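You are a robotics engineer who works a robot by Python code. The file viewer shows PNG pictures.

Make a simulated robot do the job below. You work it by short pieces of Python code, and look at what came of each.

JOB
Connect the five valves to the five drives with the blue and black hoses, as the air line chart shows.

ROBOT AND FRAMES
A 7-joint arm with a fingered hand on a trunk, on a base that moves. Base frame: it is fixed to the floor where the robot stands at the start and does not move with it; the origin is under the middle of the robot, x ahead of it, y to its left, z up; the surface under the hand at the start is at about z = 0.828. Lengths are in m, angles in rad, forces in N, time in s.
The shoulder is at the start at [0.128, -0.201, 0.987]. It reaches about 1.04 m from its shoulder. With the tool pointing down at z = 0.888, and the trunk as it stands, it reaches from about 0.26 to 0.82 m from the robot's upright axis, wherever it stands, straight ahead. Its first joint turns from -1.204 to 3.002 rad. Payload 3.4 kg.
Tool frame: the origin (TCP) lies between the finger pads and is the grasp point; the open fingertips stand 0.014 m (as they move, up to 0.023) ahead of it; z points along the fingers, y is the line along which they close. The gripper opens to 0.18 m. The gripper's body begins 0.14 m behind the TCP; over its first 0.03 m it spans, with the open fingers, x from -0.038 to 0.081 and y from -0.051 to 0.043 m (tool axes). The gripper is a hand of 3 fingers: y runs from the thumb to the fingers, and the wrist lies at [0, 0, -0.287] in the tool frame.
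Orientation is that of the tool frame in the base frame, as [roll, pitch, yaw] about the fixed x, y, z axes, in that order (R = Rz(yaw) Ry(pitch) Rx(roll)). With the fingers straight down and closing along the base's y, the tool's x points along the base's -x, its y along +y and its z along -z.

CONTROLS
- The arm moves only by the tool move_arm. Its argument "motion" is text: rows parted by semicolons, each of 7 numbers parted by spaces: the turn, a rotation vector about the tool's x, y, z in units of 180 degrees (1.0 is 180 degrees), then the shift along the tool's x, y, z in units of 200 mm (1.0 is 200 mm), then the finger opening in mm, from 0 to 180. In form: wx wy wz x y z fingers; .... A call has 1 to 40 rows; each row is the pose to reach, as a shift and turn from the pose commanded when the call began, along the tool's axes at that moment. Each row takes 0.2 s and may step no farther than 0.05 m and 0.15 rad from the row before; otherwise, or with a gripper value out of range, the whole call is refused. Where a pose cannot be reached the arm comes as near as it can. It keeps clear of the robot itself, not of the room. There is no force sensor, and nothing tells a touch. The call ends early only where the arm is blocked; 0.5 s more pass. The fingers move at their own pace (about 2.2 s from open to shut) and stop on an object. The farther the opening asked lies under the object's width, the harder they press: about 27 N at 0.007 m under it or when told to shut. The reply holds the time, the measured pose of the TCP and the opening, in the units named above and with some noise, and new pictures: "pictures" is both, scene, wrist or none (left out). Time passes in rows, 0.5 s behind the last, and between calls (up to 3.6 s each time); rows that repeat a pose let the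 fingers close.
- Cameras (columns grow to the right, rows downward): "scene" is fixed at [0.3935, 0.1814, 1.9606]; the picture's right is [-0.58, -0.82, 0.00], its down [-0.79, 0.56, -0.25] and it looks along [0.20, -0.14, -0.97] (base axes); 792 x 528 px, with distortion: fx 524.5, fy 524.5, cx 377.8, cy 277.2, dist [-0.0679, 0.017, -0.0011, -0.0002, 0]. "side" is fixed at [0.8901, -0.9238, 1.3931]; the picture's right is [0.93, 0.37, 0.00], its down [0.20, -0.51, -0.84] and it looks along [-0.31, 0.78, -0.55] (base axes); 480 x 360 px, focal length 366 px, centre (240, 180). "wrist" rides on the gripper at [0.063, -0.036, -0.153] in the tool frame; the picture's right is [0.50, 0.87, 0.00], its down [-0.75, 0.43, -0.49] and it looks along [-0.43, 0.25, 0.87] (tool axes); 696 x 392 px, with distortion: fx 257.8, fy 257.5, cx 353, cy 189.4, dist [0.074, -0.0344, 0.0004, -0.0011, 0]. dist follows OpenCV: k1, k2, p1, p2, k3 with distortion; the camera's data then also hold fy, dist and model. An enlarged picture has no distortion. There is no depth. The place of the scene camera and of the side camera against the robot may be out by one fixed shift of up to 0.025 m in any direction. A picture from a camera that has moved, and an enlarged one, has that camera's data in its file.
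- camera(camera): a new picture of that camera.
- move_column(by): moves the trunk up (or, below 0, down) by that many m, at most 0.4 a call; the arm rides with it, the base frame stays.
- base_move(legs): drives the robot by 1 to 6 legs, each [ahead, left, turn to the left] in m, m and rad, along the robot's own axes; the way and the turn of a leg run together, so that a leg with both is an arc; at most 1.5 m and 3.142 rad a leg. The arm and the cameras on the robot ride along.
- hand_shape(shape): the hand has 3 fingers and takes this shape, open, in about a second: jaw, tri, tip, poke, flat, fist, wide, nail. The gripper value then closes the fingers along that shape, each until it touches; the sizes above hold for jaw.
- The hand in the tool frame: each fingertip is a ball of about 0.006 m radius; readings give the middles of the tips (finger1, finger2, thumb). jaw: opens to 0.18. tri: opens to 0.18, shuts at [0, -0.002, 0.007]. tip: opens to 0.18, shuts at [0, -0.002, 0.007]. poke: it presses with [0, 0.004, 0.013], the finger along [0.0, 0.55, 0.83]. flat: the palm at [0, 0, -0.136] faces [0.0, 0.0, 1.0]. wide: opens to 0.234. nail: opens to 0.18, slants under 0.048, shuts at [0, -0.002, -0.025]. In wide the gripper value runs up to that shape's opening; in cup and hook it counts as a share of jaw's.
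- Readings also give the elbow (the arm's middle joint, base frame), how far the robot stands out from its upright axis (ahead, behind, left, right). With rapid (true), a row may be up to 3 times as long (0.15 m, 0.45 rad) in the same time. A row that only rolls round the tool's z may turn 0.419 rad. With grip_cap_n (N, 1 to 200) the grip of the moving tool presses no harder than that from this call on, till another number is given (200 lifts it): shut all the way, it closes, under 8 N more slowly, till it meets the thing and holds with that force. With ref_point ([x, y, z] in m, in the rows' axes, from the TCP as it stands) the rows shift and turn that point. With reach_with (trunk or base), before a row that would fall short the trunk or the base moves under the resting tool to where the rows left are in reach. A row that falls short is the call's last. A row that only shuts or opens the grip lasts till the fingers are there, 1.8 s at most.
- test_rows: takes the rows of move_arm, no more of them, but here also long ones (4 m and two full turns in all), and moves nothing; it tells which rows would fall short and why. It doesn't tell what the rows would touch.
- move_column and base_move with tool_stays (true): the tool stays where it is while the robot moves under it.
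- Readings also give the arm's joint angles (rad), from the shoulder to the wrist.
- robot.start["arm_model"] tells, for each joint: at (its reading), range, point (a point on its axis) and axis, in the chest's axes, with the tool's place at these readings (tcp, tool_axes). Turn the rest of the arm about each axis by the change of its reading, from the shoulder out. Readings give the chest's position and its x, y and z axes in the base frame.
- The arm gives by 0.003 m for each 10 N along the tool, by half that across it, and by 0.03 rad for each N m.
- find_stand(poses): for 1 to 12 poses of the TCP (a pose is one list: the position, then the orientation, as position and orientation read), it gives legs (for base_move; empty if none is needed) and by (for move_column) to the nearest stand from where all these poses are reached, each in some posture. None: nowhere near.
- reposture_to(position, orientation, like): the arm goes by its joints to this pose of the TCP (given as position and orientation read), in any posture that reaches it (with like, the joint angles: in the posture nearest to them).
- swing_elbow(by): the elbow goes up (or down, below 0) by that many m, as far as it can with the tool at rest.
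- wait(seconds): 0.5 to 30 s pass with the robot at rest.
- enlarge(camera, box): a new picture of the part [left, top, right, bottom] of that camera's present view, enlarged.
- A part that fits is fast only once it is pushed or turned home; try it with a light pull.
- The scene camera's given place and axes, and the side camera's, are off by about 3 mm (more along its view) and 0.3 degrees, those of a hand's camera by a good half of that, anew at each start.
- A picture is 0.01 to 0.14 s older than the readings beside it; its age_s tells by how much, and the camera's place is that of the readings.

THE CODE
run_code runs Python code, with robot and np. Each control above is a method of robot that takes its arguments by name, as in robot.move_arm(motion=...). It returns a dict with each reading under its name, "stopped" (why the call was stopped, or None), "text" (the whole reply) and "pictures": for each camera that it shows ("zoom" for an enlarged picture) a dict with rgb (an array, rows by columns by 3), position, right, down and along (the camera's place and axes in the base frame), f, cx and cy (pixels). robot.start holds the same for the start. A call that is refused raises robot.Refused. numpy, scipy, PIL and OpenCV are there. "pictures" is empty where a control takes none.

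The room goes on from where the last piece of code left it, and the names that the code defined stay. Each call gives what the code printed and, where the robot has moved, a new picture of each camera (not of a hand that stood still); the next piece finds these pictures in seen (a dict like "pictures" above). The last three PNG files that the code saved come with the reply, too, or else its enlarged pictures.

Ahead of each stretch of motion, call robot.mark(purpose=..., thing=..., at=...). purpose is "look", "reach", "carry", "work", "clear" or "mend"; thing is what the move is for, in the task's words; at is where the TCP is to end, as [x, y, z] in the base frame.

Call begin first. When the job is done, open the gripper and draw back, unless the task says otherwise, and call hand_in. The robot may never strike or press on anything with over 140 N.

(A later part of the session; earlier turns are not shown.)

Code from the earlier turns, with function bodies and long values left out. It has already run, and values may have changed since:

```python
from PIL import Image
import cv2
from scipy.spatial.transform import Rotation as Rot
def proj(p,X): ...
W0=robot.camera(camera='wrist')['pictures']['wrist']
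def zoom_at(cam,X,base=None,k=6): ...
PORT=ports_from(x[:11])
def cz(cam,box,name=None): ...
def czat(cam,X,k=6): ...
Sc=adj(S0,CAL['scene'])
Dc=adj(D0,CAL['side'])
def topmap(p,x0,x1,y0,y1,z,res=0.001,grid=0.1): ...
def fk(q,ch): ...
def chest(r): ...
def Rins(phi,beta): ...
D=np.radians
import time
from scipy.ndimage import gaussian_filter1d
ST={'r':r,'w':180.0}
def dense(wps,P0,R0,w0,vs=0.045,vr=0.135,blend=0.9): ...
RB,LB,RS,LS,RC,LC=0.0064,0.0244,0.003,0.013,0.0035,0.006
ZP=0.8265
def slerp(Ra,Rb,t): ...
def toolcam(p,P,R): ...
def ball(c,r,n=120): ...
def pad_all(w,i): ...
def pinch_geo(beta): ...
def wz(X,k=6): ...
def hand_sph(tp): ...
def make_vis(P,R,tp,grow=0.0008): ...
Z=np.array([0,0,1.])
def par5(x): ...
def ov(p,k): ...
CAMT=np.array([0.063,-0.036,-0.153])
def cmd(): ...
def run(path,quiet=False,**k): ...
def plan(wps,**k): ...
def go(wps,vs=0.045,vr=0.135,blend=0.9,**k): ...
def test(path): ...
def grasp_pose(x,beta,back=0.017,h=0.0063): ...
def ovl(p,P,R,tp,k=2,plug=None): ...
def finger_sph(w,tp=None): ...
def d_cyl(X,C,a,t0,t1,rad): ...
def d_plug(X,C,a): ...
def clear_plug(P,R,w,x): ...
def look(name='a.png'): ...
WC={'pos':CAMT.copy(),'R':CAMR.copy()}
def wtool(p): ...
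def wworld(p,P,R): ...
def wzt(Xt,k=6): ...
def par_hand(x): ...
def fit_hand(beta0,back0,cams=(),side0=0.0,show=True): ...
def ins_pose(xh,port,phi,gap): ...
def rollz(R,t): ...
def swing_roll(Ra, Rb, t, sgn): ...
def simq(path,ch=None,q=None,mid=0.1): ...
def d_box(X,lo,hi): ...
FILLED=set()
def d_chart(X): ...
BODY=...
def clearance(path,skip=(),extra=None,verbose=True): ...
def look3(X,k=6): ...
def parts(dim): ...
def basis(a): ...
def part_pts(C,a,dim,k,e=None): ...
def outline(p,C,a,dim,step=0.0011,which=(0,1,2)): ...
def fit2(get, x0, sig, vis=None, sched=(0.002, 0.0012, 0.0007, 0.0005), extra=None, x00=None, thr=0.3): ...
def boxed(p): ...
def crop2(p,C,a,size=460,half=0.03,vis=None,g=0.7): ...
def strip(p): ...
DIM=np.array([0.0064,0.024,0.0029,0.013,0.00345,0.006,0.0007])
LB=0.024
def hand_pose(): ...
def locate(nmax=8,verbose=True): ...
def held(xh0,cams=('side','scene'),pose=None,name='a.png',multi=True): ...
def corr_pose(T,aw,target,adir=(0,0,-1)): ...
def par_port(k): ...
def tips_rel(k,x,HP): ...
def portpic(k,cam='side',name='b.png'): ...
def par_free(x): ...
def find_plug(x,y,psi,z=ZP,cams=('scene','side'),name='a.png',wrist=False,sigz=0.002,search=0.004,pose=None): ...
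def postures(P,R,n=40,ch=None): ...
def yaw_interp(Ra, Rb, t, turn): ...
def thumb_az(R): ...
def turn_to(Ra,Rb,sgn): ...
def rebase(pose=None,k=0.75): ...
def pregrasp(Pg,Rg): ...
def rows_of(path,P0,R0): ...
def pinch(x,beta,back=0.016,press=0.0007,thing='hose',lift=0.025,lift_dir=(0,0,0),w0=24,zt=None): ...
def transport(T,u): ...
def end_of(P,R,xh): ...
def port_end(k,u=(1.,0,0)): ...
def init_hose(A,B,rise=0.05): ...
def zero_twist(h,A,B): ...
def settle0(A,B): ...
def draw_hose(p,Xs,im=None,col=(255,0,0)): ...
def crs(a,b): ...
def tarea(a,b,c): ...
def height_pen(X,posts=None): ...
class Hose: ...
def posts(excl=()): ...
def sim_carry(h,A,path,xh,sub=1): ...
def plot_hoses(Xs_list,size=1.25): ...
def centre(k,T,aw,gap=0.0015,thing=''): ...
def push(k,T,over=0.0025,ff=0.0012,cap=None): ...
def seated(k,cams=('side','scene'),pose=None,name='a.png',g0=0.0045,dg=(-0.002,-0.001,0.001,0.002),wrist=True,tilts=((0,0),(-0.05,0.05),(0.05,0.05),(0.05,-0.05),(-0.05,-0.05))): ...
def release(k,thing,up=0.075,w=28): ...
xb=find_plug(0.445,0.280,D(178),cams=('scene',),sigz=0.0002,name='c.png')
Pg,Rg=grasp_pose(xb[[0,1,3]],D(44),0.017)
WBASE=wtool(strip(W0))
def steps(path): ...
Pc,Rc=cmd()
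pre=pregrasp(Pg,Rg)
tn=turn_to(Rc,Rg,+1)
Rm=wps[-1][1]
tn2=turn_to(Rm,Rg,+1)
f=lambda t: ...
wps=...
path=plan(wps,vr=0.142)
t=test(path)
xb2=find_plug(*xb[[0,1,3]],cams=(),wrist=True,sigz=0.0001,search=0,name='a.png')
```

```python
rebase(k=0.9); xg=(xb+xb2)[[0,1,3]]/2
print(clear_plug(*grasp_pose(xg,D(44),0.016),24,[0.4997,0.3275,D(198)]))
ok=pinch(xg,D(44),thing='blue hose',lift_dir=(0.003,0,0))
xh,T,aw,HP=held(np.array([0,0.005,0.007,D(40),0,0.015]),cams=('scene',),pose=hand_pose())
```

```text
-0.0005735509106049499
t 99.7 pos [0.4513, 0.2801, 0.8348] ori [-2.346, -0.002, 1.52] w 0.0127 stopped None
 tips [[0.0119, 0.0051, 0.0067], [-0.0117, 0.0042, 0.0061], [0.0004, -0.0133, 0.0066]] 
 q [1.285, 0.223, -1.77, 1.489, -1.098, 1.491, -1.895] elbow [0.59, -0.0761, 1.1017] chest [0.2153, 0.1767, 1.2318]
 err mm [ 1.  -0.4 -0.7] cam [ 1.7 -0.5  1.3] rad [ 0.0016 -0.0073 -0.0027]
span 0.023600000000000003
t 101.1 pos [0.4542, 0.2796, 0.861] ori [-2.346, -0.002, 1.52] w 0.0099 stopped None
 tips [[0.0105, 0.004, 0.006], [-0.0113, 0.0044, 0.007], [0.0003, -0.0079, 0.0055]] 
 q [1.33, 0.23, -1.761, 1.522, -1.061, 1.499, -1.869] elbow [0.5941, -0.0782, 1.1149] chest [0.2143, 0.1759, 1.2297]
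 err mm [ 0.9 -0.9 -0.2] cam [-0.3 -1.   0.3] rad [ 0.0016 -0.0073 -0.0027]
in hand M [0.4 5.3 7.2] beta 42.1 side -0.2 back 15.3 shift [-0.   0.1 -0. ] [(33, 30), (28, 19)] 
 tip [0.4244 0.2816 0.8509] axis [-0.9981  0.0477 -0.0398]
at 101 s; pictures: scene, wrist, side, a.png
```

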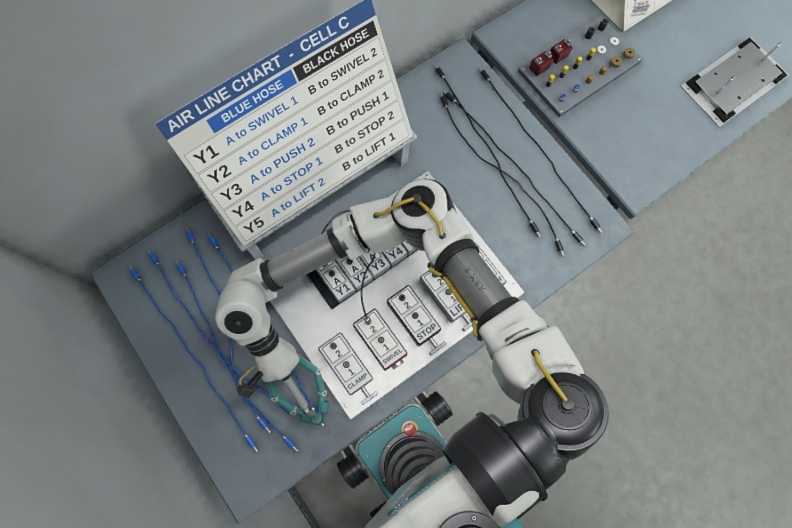

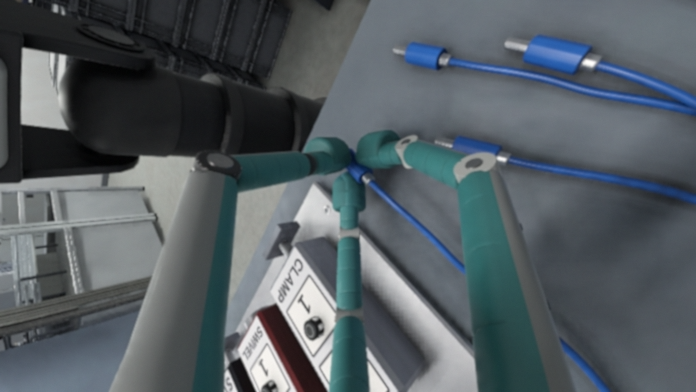

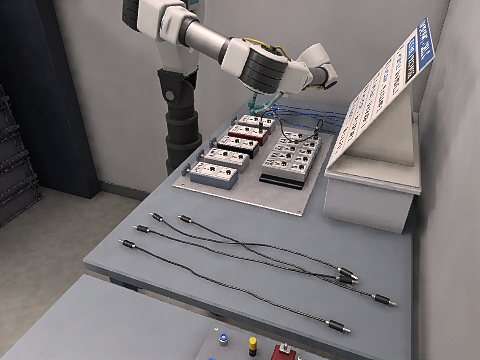

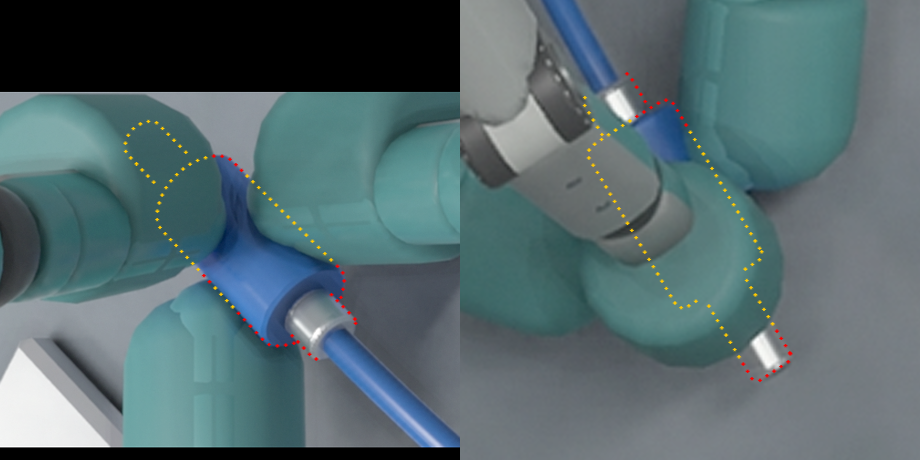

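```python
Pc,Rc=cmd(); PHI=D(205); xi=xh.copy(); xi[3]=D(41)
Pi,Ri=ins_pose(xi,PORT['Y5A'],PHI,0.009); Rc0=Rc; f=lambda t:slerp(Rc0,Ri,t)
wps=[([0.452,0.30,0.94],f(0.08),9),([0.435,0.39,1.115],f(0.3),9),([0.52,0.2,1.11],f(0.55),9),([0.63,-0.03,1.04],f(0.88),9),(Pi+Z*0.03,Ri,9,0.7),(Pi,Ri,9,0.4)]
path=plan(wps,vs=0.035); clearance(path); t=test(path); print(np.round(simq(path)[::4],2)); assert 'every row' in t
robot.mark(purpose='carry',thing='blue hose to Y5 A',at=list(map(float,Pi)))
r=go(wps[:2],vs=0.035)
def tmap(box=(0.38,1.0,-0.3,0.53),res=0.0008,z=ZP,name='a.png'):
    x0,x1,y0,y1=box; u=proj(Sc,[[x,y,z] for x in (x0,x1) for y in (y0,y1)]); lo=np.maximum(u.min(0),0); hi=np.minimum(u.max(0),[792,528])
    im=topmap(cz('scene',[*lo,*hi]),x0,x1,y0,y1,z,res,0.05 if res<0.0007 else 0.1)
    if name: Image.fromarray(im).save(name)
    return im
tmap((0.38,1.0,0.05,0.53),0.0007);
```

```text
clear mm: [('Y5A', np.float64(21.8), 30), ('valves', np.float64(29.6), 30), ('CLAMP', np.float64(39.7), 0), ('table', np.float64(40.6), 0), ('Y4A', np.float64(43.2), 30)]
31 rows: every row is in reach

[[ 1.35  0.23 -1.74  1.53 -1.05  1.51 -1.86  0.    0.6  -0.08  1.13]
 [ 1.59  0.13 -1.63  1.66 -1.01  1.51 -1.67  0.    0.62 -0.04  1.22]
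 [ 1.89  0.01 -1.53  1.65 -0.94  1.51 -1.6   0.    0.6   0.01  1.33]
 [ 1.99  0.32 -1.53  1.92 -1.07  1.51 -1.7   0.    0.58 -0.11  1.37]
 [ 2.    0.72 -1.53  2.19 -1.28  1.5  -1.91  0.    0.52 -0.25  1.35]
 [ 1.9   1.2  -1.54  2.34 -1.55  1.38 -2.31  0.    0.39 -0.37  1.28]
 [ 1.59  1.56 -1.49  2.34 -1.74  1.04 -2.71  0.    0.27 -0.41  1.23]
 [ 1.24  1.65 -1.42  2.26 -1.87  0.68 -2.86  0.    0.23 -0.41  1.23]]
t 103.7 pos [0.4326, 0.389, 1.1166] ori [-2.792, -0.088, 1.657] w 0.0114 stopped None
 tips [[0.009, 0.0049, 0.0073], [-0.0107, 0.0051, 0.0068], [-0.0004, -0.007, 0.0057]] 
 q [1.847, -0.052, -1.449, 1.611, -0.991, 1.569, -1.532] elbow [0.6048, 0.0347, 1.3226] chest [0.2154, 0.1781, 1.2309]
 err mm [-2.4 -1.   1.6] cam [-1.1 -0.3  2.2] rad [ 0.006  -0.0006 -0.0028]
at 104 s; pictures: scene, wrist, side, a.png
```

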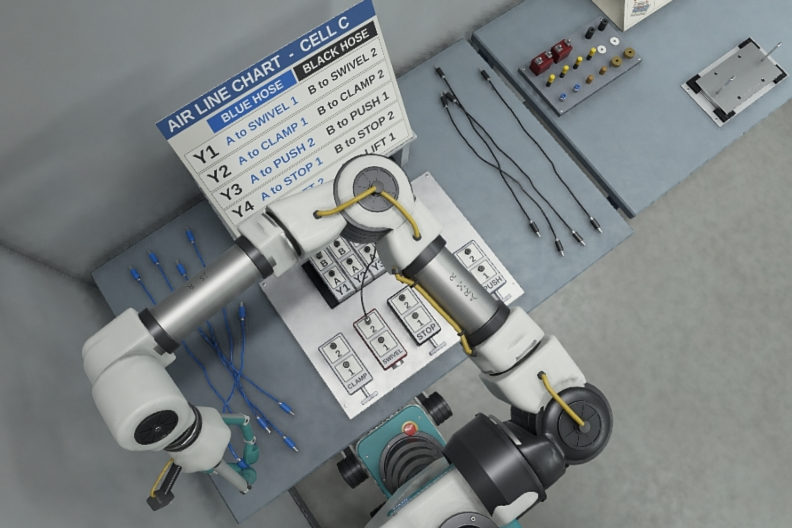

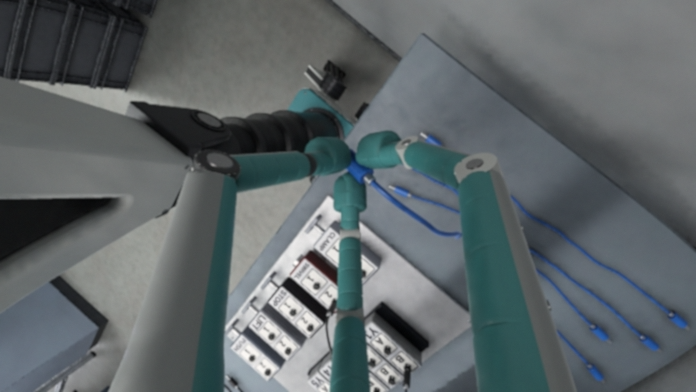

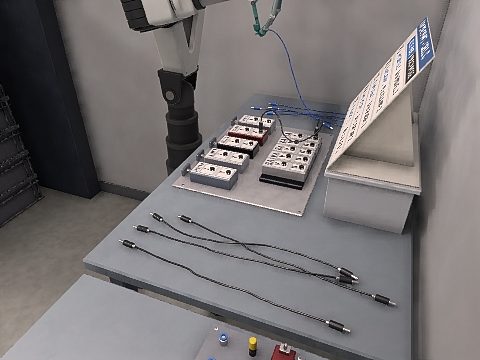

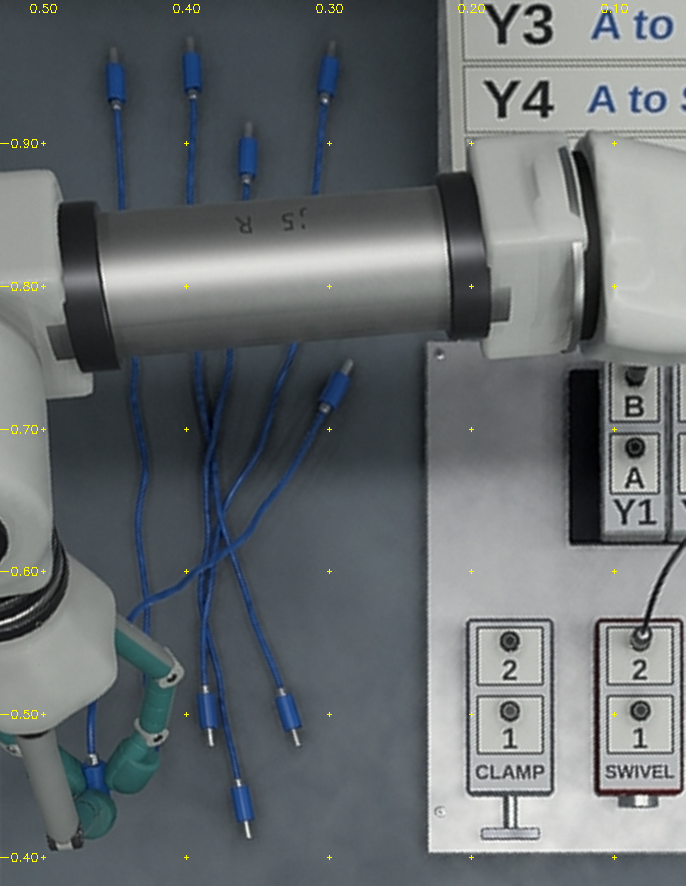

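```python
PHI=D(192); Pi,Ri=ins_pose(xi,PORT['Y5A'],PHI,0.008); Pc,Rc=cmd(); f=lambda t:slerp(Rc,Ri,t)
wps=[([0.53,0.22,1.09],f(0.35),9),([0.62,0.0,1.025],f(0.8),9),([0.66,-0.085,0.975],f(0.97),9),(Pi+Z*0.02,Ri,9,0.7),(Pi,Ri,9,0.4)]
path=plan(wps,vs=0.033); clearance(path); t=test(path); assert 'every row' in t
r=run(path)
xh,T,aw,HP=held(xi); print(T-PORT['Y5A'])
tmap((0.45,0.85,-0.2,0.45),0.0006,name='b.png');
```

```text
clear mm: [('Y5A', np.float64(20.8), 21), ('valves', np.float64(28.6), 21), ('Y4A', np.float64(41.9), 21), ('Y5B', np.float64(48.6), 21), ('vbase', np.float64(56.6), 21)]
22 rows: every row is in reach

t 112.4 pos [0.6645, -0.0983, 0.9171] ori [2.425, -0.004, 1.783] w 0.0105 stopped None
 tips [[0.0093, 0.004, 0.0068], [-0.0107, 0.0051, 0.0068], [0.0003, -0.0064, 0.0055]] 
 q [1.494, 1.573, -1.656, 2.384, -2.236, 0.878, -2.307] elbow [0.2645, -0.4042, 1.2214] chest [0.2121, 0.1716, 1.2309]
 err mm [-0.5 -1.2  0.4] cam [ 1.1 -2.  -1. ] rad [ 0.0011 -0.0008  0.    ]
rings [('PUSH2', [-0.7, 1.0]), ('Y4A', [-0.9, 0.7]), ('Y3A', [-0.9, 0.4]), ('Y4B', [-1.2, 0.5]), ('Y3B', [-1.3, 0.2])] 
 corr [ 0.6 -0.6  0.4] [ 0.0003 -0.0007  0.0011] res 0.5
in hand M [0.3 6.5 7.8] beta 42.8 side -1.3 back 15.6 shift [-0.2 -0.3  0.4] [(28, 27), (26, 24), (28, 23)] 
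 tip [ 0.675  -0.0976  0.8864] axis [-0.0252 -0.0236 -0.9994]
[ 0.0015 -0.0027  0.0079]
at 112 s; pictures: scene, wrist, side, a.png, b.png
```

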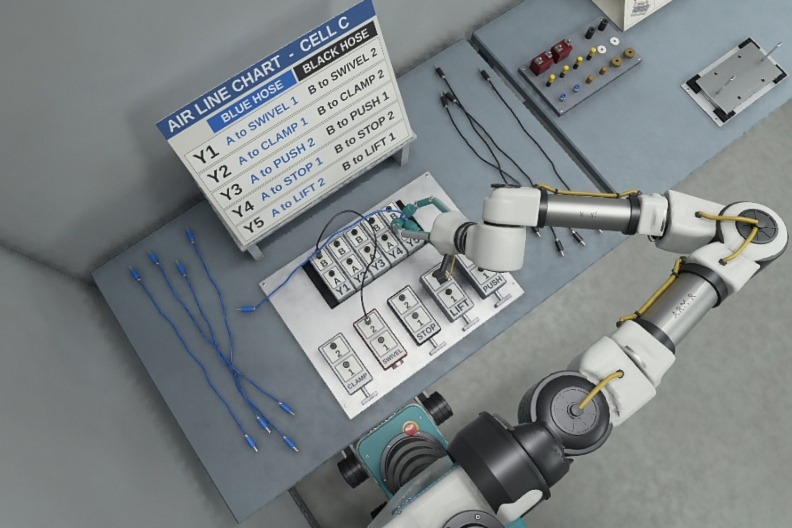

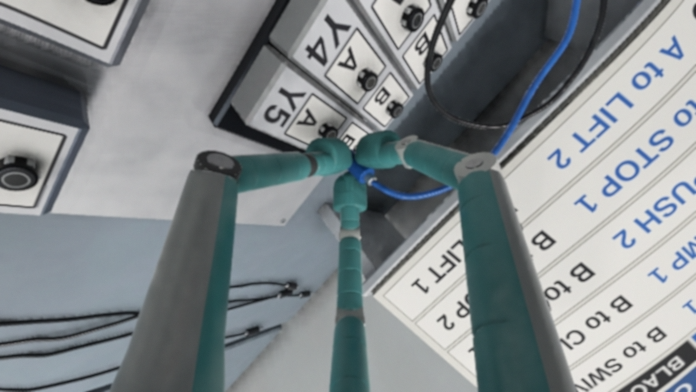

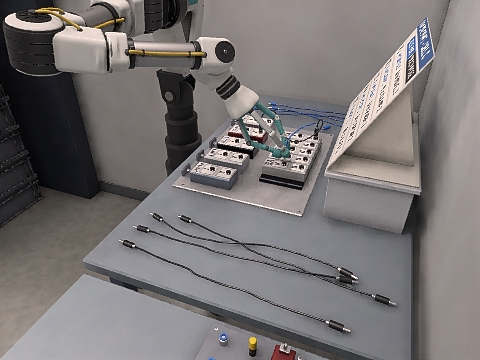

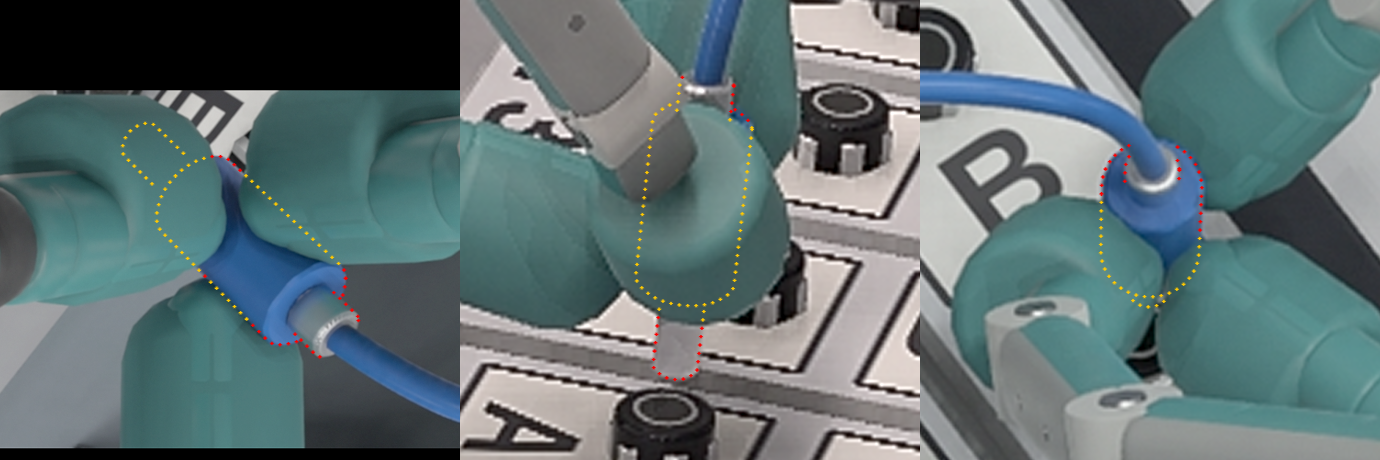

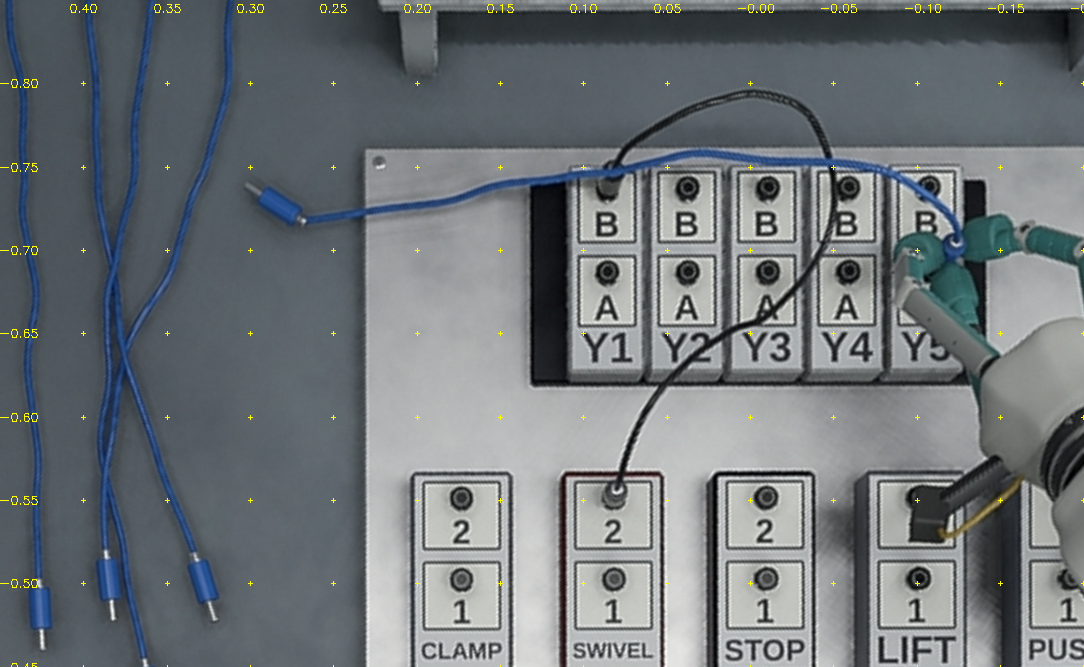

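```python
def enter(k,xh,T,aw,thing,cams=('side','scene'),tol=0.0018):
    centre(k,T,aw,thing=thing)
    xh,T,aw,HP=held(xh,cams=cams,multi=False,name='a.png'); e=T-PORT[k]; print('at mouth',e*1000); ST['free_off']=(HP[0]-cmd()[0],HP[1]@cmd()[1].T)
    if np.hypot(*e[:2])>tol or np.hypot(*aw[:2])>0.05: print('not centred'); return False,xh,T,aw
    push(k,T,over=0.0015)
    xh,T,aw,HP=held(xh,cams=cams,multi=False,name='b.png'); e=T-PORT[k]; print('after push',e*1000,'off',(HP[0]-cmd()[0])*1000)
    return (e[2]<-0.0045 and np.hypot(*e[:2])<0.0015),xh,T,aw
ok,xh,T,aw=enter('Y5A',xh,T,aw,'blue hose into Y5 A'); print(ok)
```

```text
t 113.6 pos [0.6636, -0.097, 0.9117] ori [2.39, -0.023, 1.785] w 0.0103 stopped None
 tips [[0.01, 0.0043, 0.0068], [-0.0107, 0.0051, 0.0068], [0.0002, -0.0066, 0.0049]] 
 q [1.473, 1.59, -1.676, 2.403, -2.307, 0.826, -2.257] elbow [0.2558, -0.4077, 1.2222] chest [0.212, 0.1716, 1.2309]
 err mm [ 0.9 -2.   1.7] cam [ 0.1 -1.2 -0.2] rad [ 0.0034 -0.0058  0.0015]
rings [('PUSH2', [0.5, 0.7]), ('Y4A', [0.6, 0.9]), ('Y3A', [0.7, 0.9]), ('Y4B', [0.4, 0.8])] 
 corr [-0.5 -0.8 -0.1] [-0.0003 -0.0005  0.    ] res 0.3
in hand M [0.7 6.3 7.6] beta 41.9 side -3.0 back 15.0 shift [ 0.2 -0.2  0.6] [(28, 25), (30, 15), (26, 14)] 
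 tip [ 0.6733 -0.0948  0.8815] axis [ 0.0265 -0.024  -0.9994]
at mouth [-0.1647  0.0098  3.0464]
t 115.2 pos [0.6616, -0.0963, 0.8993] ori [2.383, -0.021, 1.785] w 0.0098 stopped None
 tips [[0.01, 0.0043, 0.0068], [-0.0107, 0.0051, 0.0068], [-0.0008, -0.007, 0.006]] 
 q [1.449, 1.581, -1.691, 2.396, -2.36, 0.805, -2.225] elbow [0.2588, -0.4069, 1.2218] chest [0.2115, 0.1728, 1.2295]
 err mm [-0.1 -1.   2.9] cam [ 0.3 -2.   1.7] rad [ 0.0029 -0.0131  0.0014]
rings [('LIFT2', [0.1, 0.7]), ('PUSH2', [-0.1, 0.8]), ('Y4A', [0.2, 0.6]), ('Y3A', [0.2, 0.6]), ('Y4B', [0.1, 0.5])] 
 corr [-0.1 -0.6  0. ] [-0.0002 -0.0001  0.0013] res 0.2
in hand M [0.5 6.7 8. ] beta 46.6 side -0.7 back 16.0 shift [-0.3 -0.6  0.3] [(29, 16), (29, 12), (27, 15)] 
 tip [ 0.6707 -0.0947  0.8692] axis [-0.0558 -0.0033 -0.9984]
after push [-2.7597  0.1626 -9.2188] off [ 0.6474 -1.8554  3.1897]
False
at 115 s; pictures: scene, wrist, side, a.png, b.png
```

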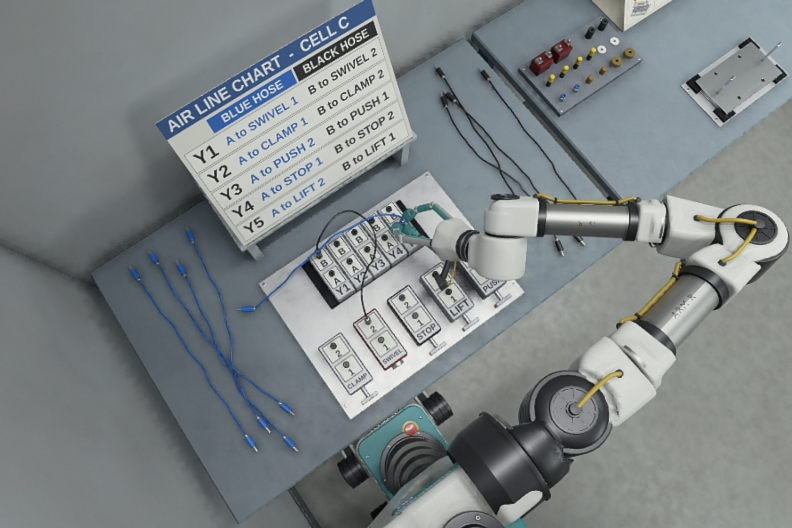

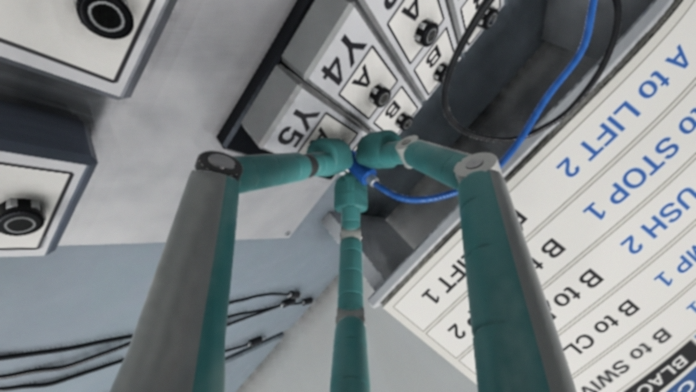

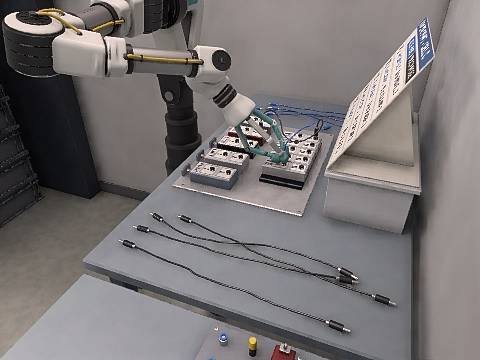

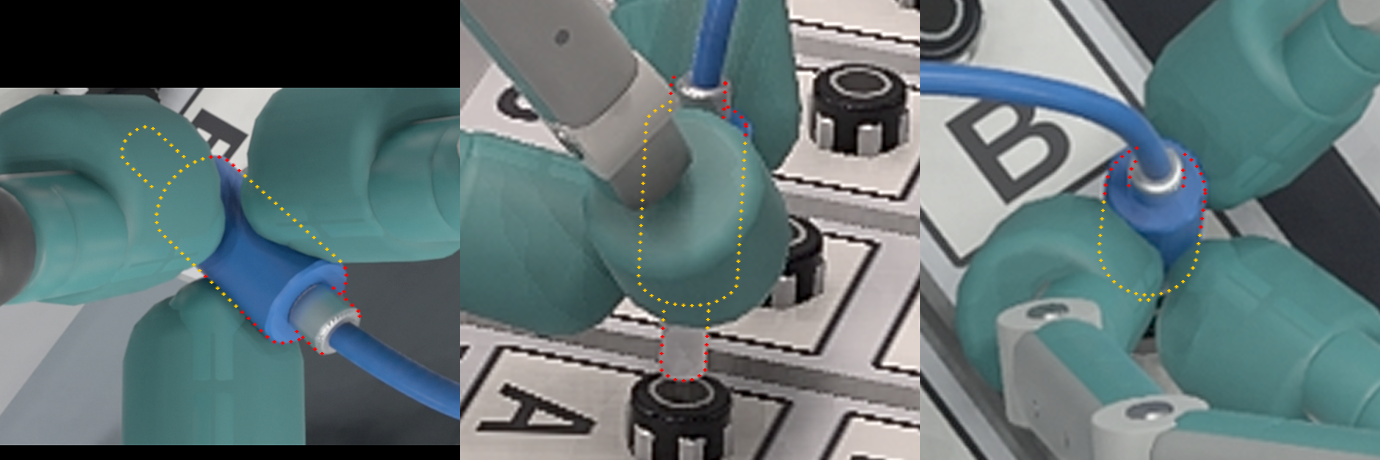

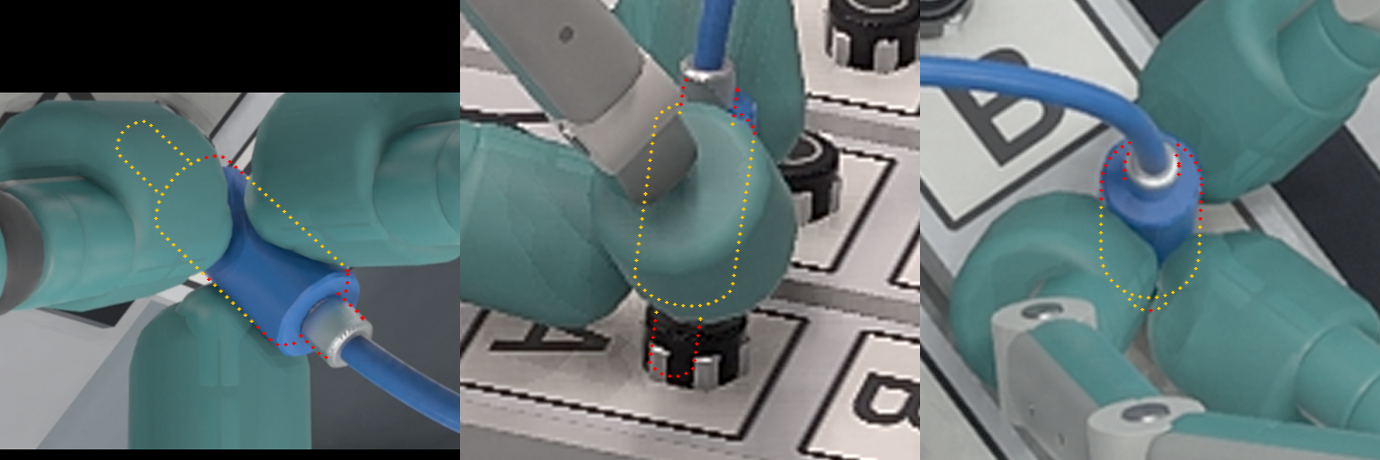

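```python
COL={'c':'blue'}
def plugness(p):
    bx=p['_box']; key='pl'+COL['c']
    if key not in bx:
        im=p['rgb'].astype(np.float32); r_,g_,b_=im[...,0],im[...,1],im[...,2]; s=r_+g_+b_+30
        if COL['c']=='blue': m=np.clip(((b_-0.6*g_-0.4*r_)/s-0.04)/0.13,0,1)
        else: m=-np.log(s)/1.0-3.0*np.clip((g_-r_)/s,0,1)
        bx[key]=cv2.GaussianBlur(m,(0,0),0.8)
    return bx[key]
def fit3(get,x0,sig,rng_=0.005,x00=None,N=6000,final=(0.0006,0.0004),wide=1.0):
    x=np.array(x0,float); x00=x.copy() if x00 is None else x00; n=len(x); rs=np.random.default_rng(1)
    for rep in range(2):
        G0=get(x); Js=[];Ss=[]; dg=np.arange(-rng_,rng_+1e-9,0.0001); eps=sig*0.05; Gs=[get(x+np.eye(n)[j]*eps[j]) for j in range(n)]
        for ip,(p,C,a,dim,vs_) in enumerate(G0):
            O,pxm=outline(p,C,a,dim); X=np.vstack([o[4] for o in O]); nu=np.vstack([o[5] for o in O]); part=np.concatenate([np.full(len(o[4]),o[0]) for o in O]); u=proj(p,X); H,W=p['rgb'].shape[:2]
            v=(u[:,0]>4)&(u[:,0]<W-5)&(u[:,1]>4)&(u[:,1]<H-5)
            if vs_ is not None: v&=vs_(np.array(p['position']),X)>0.5
            if v.sum()==0: continue
            X,nu,part,u=X[v],nu[v],part[v],u[v]; cb=proj(p,C-a*LB/2)[0]; nu=nu*np.where((part==0)&(((u-cb)*nu).sum(1)<0),-1,1)[:,None]; tu=np.c_[-nu[:,1],nu[:,0]]
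            J=[]
            for j in range(n):
                _,C2,a2,_,_=Gs[j][ip]; X2=C2+(X-C)+np.cross(np.cross(a,a2),X-C); J.append(((proj(p,X2)-u)*nu).sum(1)/pxm/eps[j])
            bl=p['_box']
            if 'bl' not in bl: bl['bl']=cv2.GaussianBlur(np.sqrt(p['rgb'].astype(np.float32)+4),(0,0),0.8 if pxm<4000 else 1.2)
            pr=0;pl=0
            for off in (-0.0003,0,0.0003):
                pts=(u[:,None,:]+dg[None,:,None]*pxm*nu[:,None,:]+off*pxm*tu[:,None,:]).astype(np.float32)
                pr=pr+cv2.remap(bl['bl'],pts[...,0],pts[...,1],cv2.INTER_LINEAR,borderMode=cv2.BORDER_REPLICATE)/3; pl=pl+cv2.remap(plugness(p),pts[...,0],pts[...,1],cv2.INTER_LINEAR,borderMode=cv2.BORDER_REPLICATE)/3
            h=int(np.clip(round(1.3/pxm/0.0001),3,7)); dif=lambda A:np.pad(A[:,2*h:]-A[:,:-2*h],[(0,0),(h,h)]+[(0,0)]*(A.ndim-2))
            e1=np.tanh(np.linalg.norm(dif(pr),axis=2)/2.2); e2=np.tanh(-dif(pl)/0.35)
            S=np.where((part==0)[:,None],0.4*e1+0.8*e2,0.8*e1); S=gaussian_filter1d(S,1.5,axis=1)
            Js.append(np.array(J).T); Ss.append(S*(1.3 if pxm>5000 else 1.0))
        J=np.vstack(Js); S=np.vstack(Ss); idx=np.arange(len(S))
        def score(dx,S):
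            k=np.clip(np.rint((dx@J.T+rng_)/0.0001).astype(int),0,S.shape[1]-1); return S[idx,k].sum(1)-1.0*(((x+dx-x00)/sig)**2).sum(1)
        Sb=gaussian_filter1d(S,4,axis=1); dx=rs.normal(size=(N*4,n))*sig*wide*(1 if rep==0 else 0.4)*rs.uniform(0.2,1.2,(N*4,1))+(x00-x)*(rep==0); pop=dx[np.argsort(-score(dx,Sb))[:250]]
        for it in range(90):
            S_=Sb if it<25 else S; i1,i2=rs.integers(0,250,(2,250)); tr=pop+rs.uniform(0.05,0.7,(250,1))*(pop[i1]-pop[i2])+rs.normal(size=pop.shape)*sig*0.02
            sp=score(pop,S_); st_=score(tr,S_); pop[st_>sp]=tr[st_>sp]
            if it%15==14: o=np.argsort(-score(pop,S_)); pop[o[-50:]]=pop[o[:50]]
        x=x+pop[score(pop,S).argmax()]
    return fit2(get,x,sig,sched=final,x00=x00)
def arm_block(cam,X):
    r=ST['r']; P,R=hand_pose(); pts=fk(np.array(r['joint angles']),chest(r))[2]; sh,el,wr=pts[1],pts[3],P-R[:,2]*0.287
    S=[(sh+(el-sh)*t,0.06) for t in np.linspace(0,1,12)]+[(el,0.08)]+[(el+(wr-el)*t,0.047) for t in np.linspace(0,1,14)]+[(P+R@np.array(c),r_*0.95) for c,r_ in BODY]
    o={'scene':Sc,'side':Dc}[cam]['position']; d=(X-o)/np.linalg.norm(X-o); L=np.linalg.norm(X-o)
    return min(np.linalg.norm(o+d*np.clip((c-o)@d,0,L)-c)-r_ for c,r_ in S)
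def usable(cams,X): return [c for c in cams if arm_block(c,X)>-0.002]
def held(xh0,cams=('side','scene'),pose=None,name='a.png',multi=True,port=None):
    P,R=locate() if pose is None else pose; tp=np.array(ST['r']['fingertips']); M=(tp[0]+tp[1])/2; cams=usable(cams,P+R@M)
    pics=[boxed(wzt(M+[0,0.002,0.002]))]+[boxed(toolcam(czat(c,P+R@M),P,R)) for c in cams]
    vis0=make_vis(np.zeros(3),np.eye(3),tp,grow=0.0003)
    vis=vis0 if port is None else (lambda o,X:vis0(o,X)*((X@R.T+P)[:,2]>PORT[port][2]+0.002))
    def get(x):
        C,a=par_hand(x); return [(p,C+(x[6:9] if i else 0),a,DIM,vis) for i,p in enumerate(pics)]
    s_=0.0005 if pose is None else 0.001
    sig=np.array([.0008,.0015,.0006,.1,.05,.002,s_,s_,s_])
    x,q,o=fit3(get,np.r_[M+[0.0004,0.0015,0.0005],xh0[3:6],0,0,0],sig); C,a=par_hand(x); T=P+R@(C+a*LS+x[6:9]*0.5); aw=R@a
    print('in hand M',np.round(x[:3]*1000,1),'beta %.1f side %.1f back %.1f'%(np.degrees(x[3]),np.degrees(x[4]),x[5]*1000),'shift',np.round(x[6:]*1000,1),cams,q,'\n tip',T,'axis',aw)
    if name: Image.fromarray(np.hstack([crop2(p,C_,a_,vis=vis) for p,C_,a_,_,_ in get(x)])).save(name)
    return x[:6],T,aw,(P,R)
t=time.time(); xh,T,aw,HP=held(np.array([0,0,0,D(42),0,0.015]),port='Y5A'); print(T-PORT['Y5A'],time.time()-t)
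```

```text
rings [('LIFT2', [0.1, 0.7]), ('PUSH2', [-0.1, 0.8]), ('Y4A', [0.2, 0.6]), ('Y3A', [0.2, 0.6]), ('Y4B', [0.1, 0.5])] 
 corr [-0.1 -0.6  0. ] [-0.0002 -0.0001  0.0013] res 0.2
in hand M [0.6 7.3 7.4] beta 42.9 side -1.7 back 14.5 shift [0.  0.1 0.2] ['side', 'scene'] [(33, 31), (19, 16), (28, 23)] 
 tip [ 0.6728 -0.0945  0.8717] axis [ 0.0121 -0.0057 -0.9999]
[-0.0007  0.0004 -0.0067] 6.356266975402832
at 115 s; pictures: a.png
```

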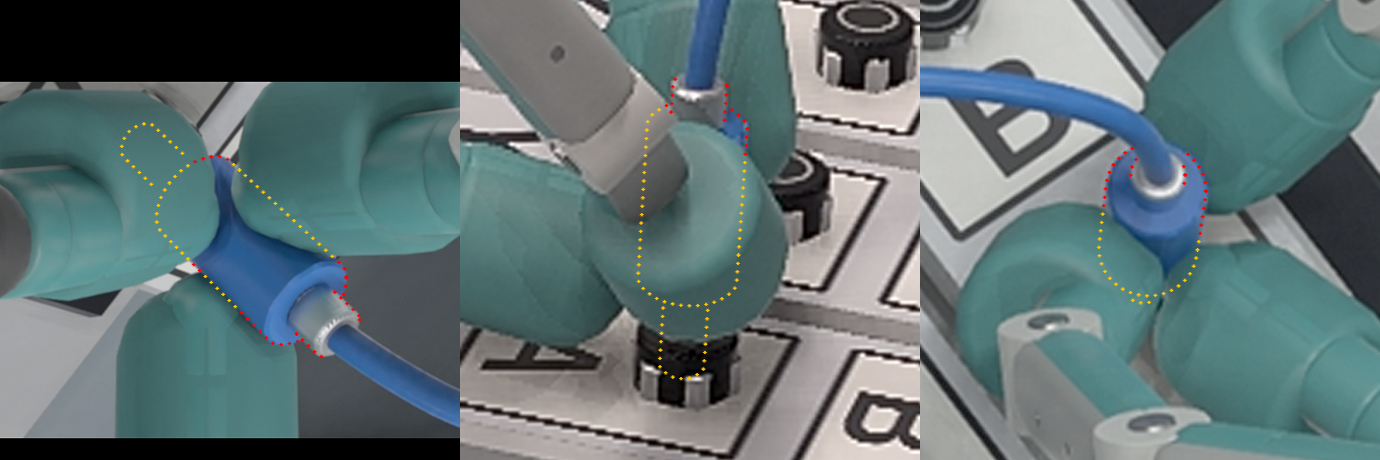

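```python
def press_home(k,depth,phi,thing,beta=0.0,w=24,dry=False):
    dP,dR=ST['free_off']; Pc,Rc=cmd(); Pc,Rc=Pc+dP,dR@Rc
    Rn=Rins(phi,beta); Pn=PORT[k]+Z*(0.013-depth+0.018)-Rn@np.array([0,0,0.0068]); tot=0.009-depth+0.0075
    path=[(Pc+Z*0.003,Rc,w)]+dense([(Pn,Rn,w)],Pc+Z*0.003,Rc,w,blend=0.3,vr=0.145)
    path+=[(Pn,Rn,4)]+[(Pn-Z*tot*s,Rn,4) for s in (0.35,0.7,1.0)]
    old=ST['cmd']; ST['cmd']=(Pc,Rc); clearance(path,skip=(k,)); t=test(path)
    if dry or 'every row' not in t: ST['cmd']=old; return None
    robot.mark(purpose='work',thing=thing,at=list(map(float,Pn-Z*(0.009-depth))))
    r=run(path,grip_cap_n=14); FILLED.add(k); HP=locate(); off=(HP[0]-cmd()[0])*1000; print('arm gave mm',off); return off
def seated(k,cams=('side','scene'),pose=None,name='a.png',g0=0.004,wrist=True,col=None):
    if col: COL['c']=col
    P,R=hand_pose() if pose is None else pose; tp=np.array(ST['r']['fingertips']); vis=make_vis(P,R,tp,grow=0.0003); X=PORT[k]+Z*0.012; cams=usable(cams,X)
    pics=[boxed(czat(c,X)) for c in cams]
    if wrist: pics.append(boxed(wworld(zoom_at('wrist',X,wworld(WBASE,P,R)),P,R)))
    pf=par_port(k); top=PORT[k][2]
    def vis2(o,X): return vis(o,X)*(X[:,2]>top+0.002)
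    get=lambda x:[(p,*pf(x),DIM,vis2) for p in pics]
    x,q,o=fit3(get,np.array([g0,0,0,0,0]),np.array([.002,.04,.04,.0004,.0004])); print(k,'gap mm %.1f'%(x[0]*1000),'tilt',np.round(x[1:3],3),'off',np.round(x[3:]*1000,1),cams,q)
    im=np.hstack([crop2(p,C,a,vis=vis2) for p,C,a,_,_ in get(x)])
    if name: Image.fromarray(im).save(name)
    return x,im
off=press_home('Y5A',0.0067,D(200),'blue hose into Y5 A')
x,_=seated('Y5A',pose=locate(verbose=False))
```

```text
clear mm: [('valves', np.float64(7.2), 0), ('Y4A', np.float64(24.5), 10), ('Y5B', np.float64(30.3), 10), ('vbase', np.float64(35.2), 0), ('LIFT', np.float64(40.8), 0)]
11 rows: every row is in reach

t 119.0 pos [0.6731, -0.0924, 0.9062] ori [3.14, 0.002, 1.918] w 0.0134 stopped None
 tips [[0.0078, 0.005, 0.006], [-0.0081, 0.005, 0.0063], [0.0007, -0.01, 0.0055]] 
 q [1.583, 1.105, -1.651, 1.838, -1.618, 1.475, -2.749] elbow [0.4338, -0.3485, 1.2293] chest [0.2118, 0.1736, 1.2398]
 err mm [-0.4  2.4  6.5] cam [1.7 2.5 5.4] rad [-0.0013 -0.0022 -0.0019]
rings [('Y4A', [-0.3, 1.4]), ('Y3A', [-0.3, 1.3]), ('Y3B', [-0.4, 1.2]), ('Y2B', [-0.4, 1.1]), ('PUSH2', [-0.4, 1.2]), ('PUSH1', [-0.5, 1.2])] 
 corr [ 0.3 -1.3  0. ] [ 0.0009 -0.0012  0.0004] res 0.3
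arm gave mm [1.0453 0.977  6.0473]
Y5A gap mm 4.5 tilt [-0.037 -0.037] off [0.  0.5] ['side'] [(39, 30), (33, 31)]
at 119 s; pictures: scene, wrist, side, a.png
```

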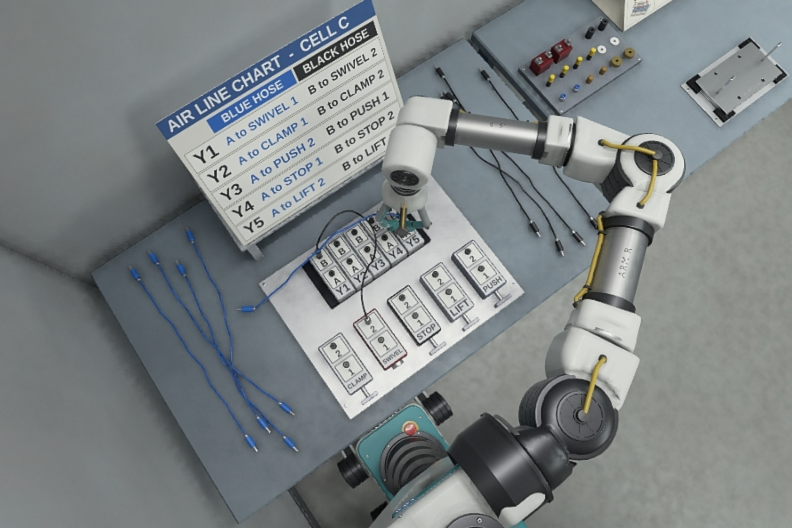

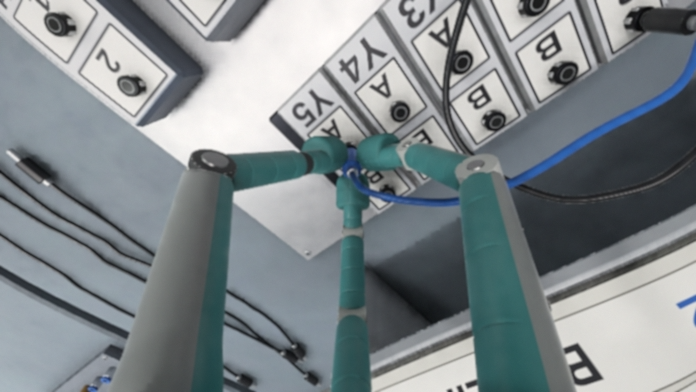

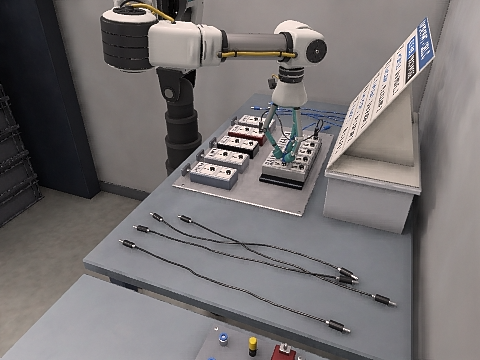

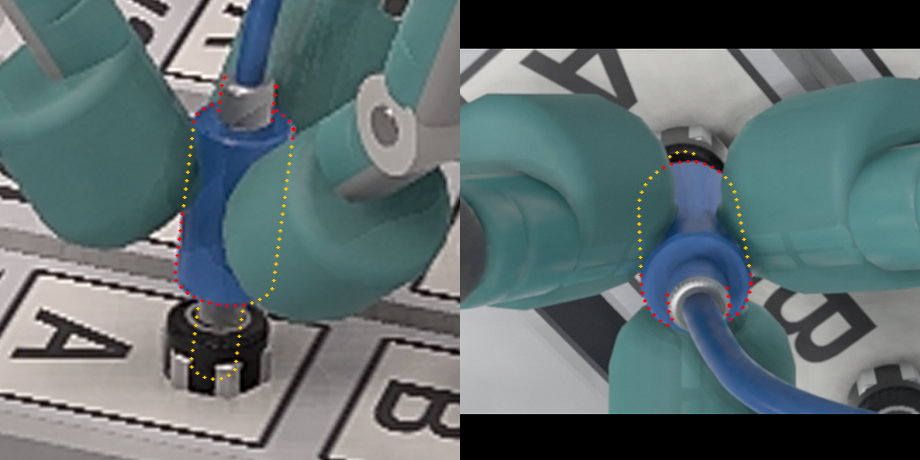

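```python
Pc,Rc=cmd(); d=np.array([x[1],x[2],0])*0.035
r=run([(Pc+d-Z*0.0005,Rc,4),(Pc+d-Z*0.002,Rc,4)])
HP=locate(verbose=False); print((HP[0]-cmd()[0])*1000)
x,_=seated('Y5A',pose=HP); portpic('Y5A');
```

```text
t 120.0 pos [0.6732, -0.0936, 0.9038] ori [3.139, 0.002, 1.918] w 0.0139 stopped None
 tips [[0.0078, 0.005, 0.006], [-0.0081, 0.005, 0.0063], [0.0007, -0.01, 0.0055]] 
 q [1.58, 1.107, -1.651, 1.836, -1.62, 1.471, -2.752] elbow [0.4333, -0.3526, 1.2319] chest [0.2115, 0.174, 1.2388]
 err mm [1.  2.5 6.1] cam [1.1 2.7 4.6] rad [-0.001  -0.0031 -0.0019]
[2.1254 1.8157 6.6077]
Y5A gap mm 3.5 tilt [-0.018 -0.021] off [-0.1  0.5] ['side'] [(37, 27), (30, 29)]
at 120 s; pictures: scene, wrist, side, a.png, b.png
```

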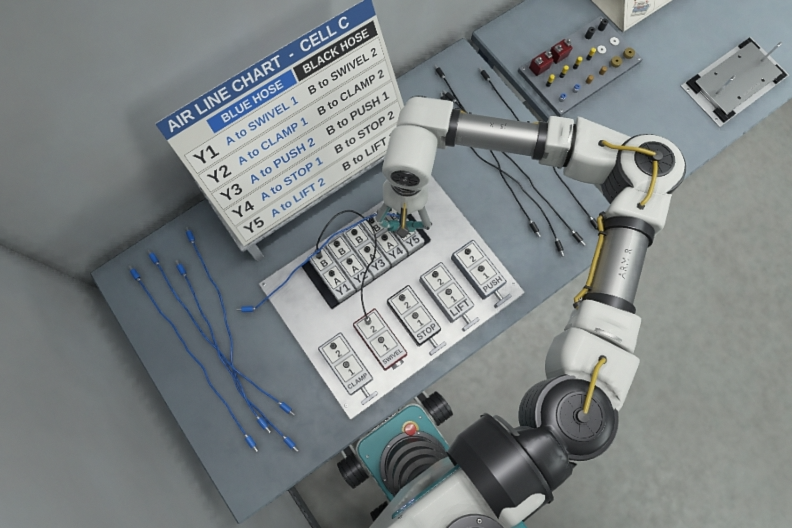

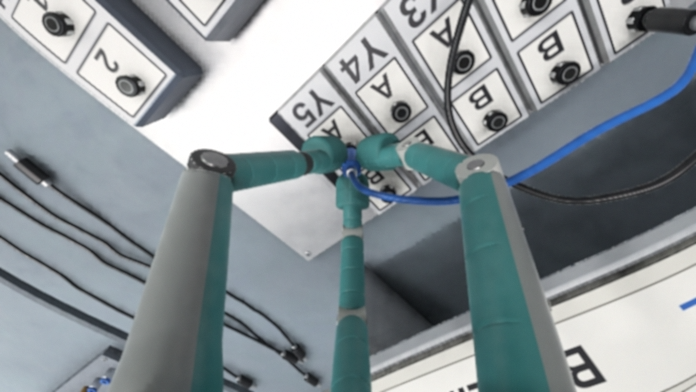

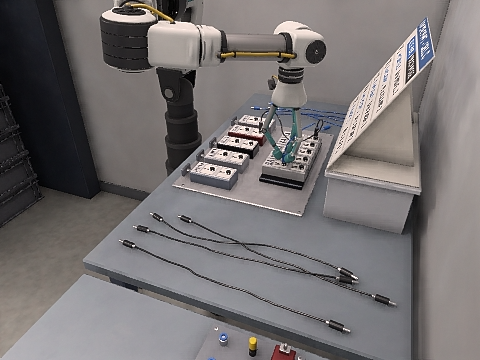

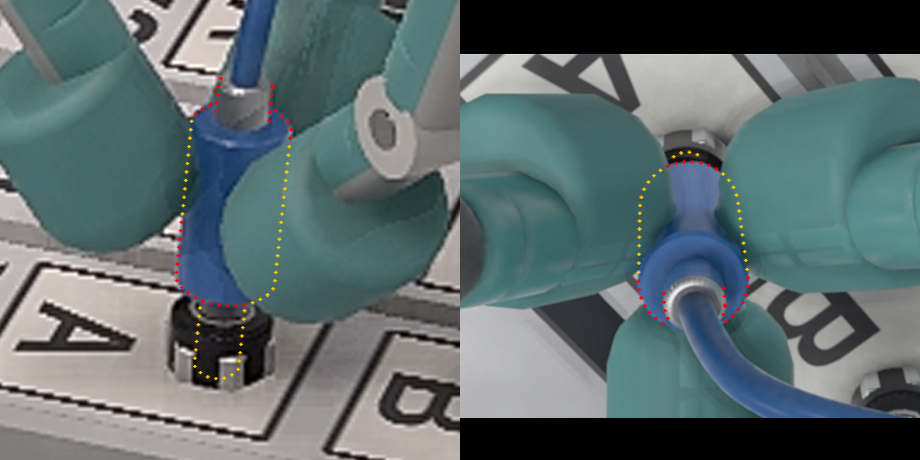

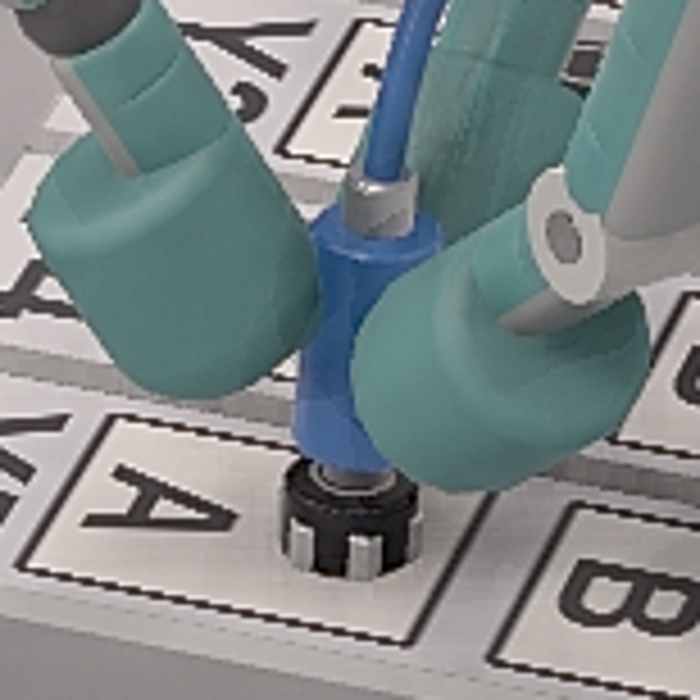

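```python
Pc,Rc=cmd(); d=np.array([x[1],x[2],0])*0.03
r=run([(Pc+d-Z*0.0025,Rc,4),(Pc+d-Z*0.005,Rc,4)],grip_cap_n=20)
HP=locate(verbose=False); print((HP[0]-cmd()[0])*1000)
x,_=seated('Y5A',pose=HP,g0=0.003); portpic('Y5A');
```

```text
t 120.7 pos [0.6734, -0.0946, 0.9008] ori [3.136, 0.003, 1.918] w 0.0142 stopped None
 tips [[0.0078, 0.005, 0.006], [-0.0081, 0.005, 0.0063], [-0.0001, -0.0094, 0.0039]] 
 q [1.573, 1.11, -1.653, 1.838, -1.627, 1.463, -2.752] elbow [0.4314, -0.3539, 1.2285] chest [0.2116, 0.1742, 1.2388]
 err mm [1.8 2.2 8.1] cam [0.9 2.2 7. ] rad [-0.0009 -0.0063 -0.0019]
[2.2288 1.8404 7.4908]
Y5A gap mm -0.0 tilt [ 0.007 -0.013] off [ 0. -0.] ['side'] [(25, 19), (24, 22)]
at 121 s; pictures: scene, wrist, side, a.png, b.png
```

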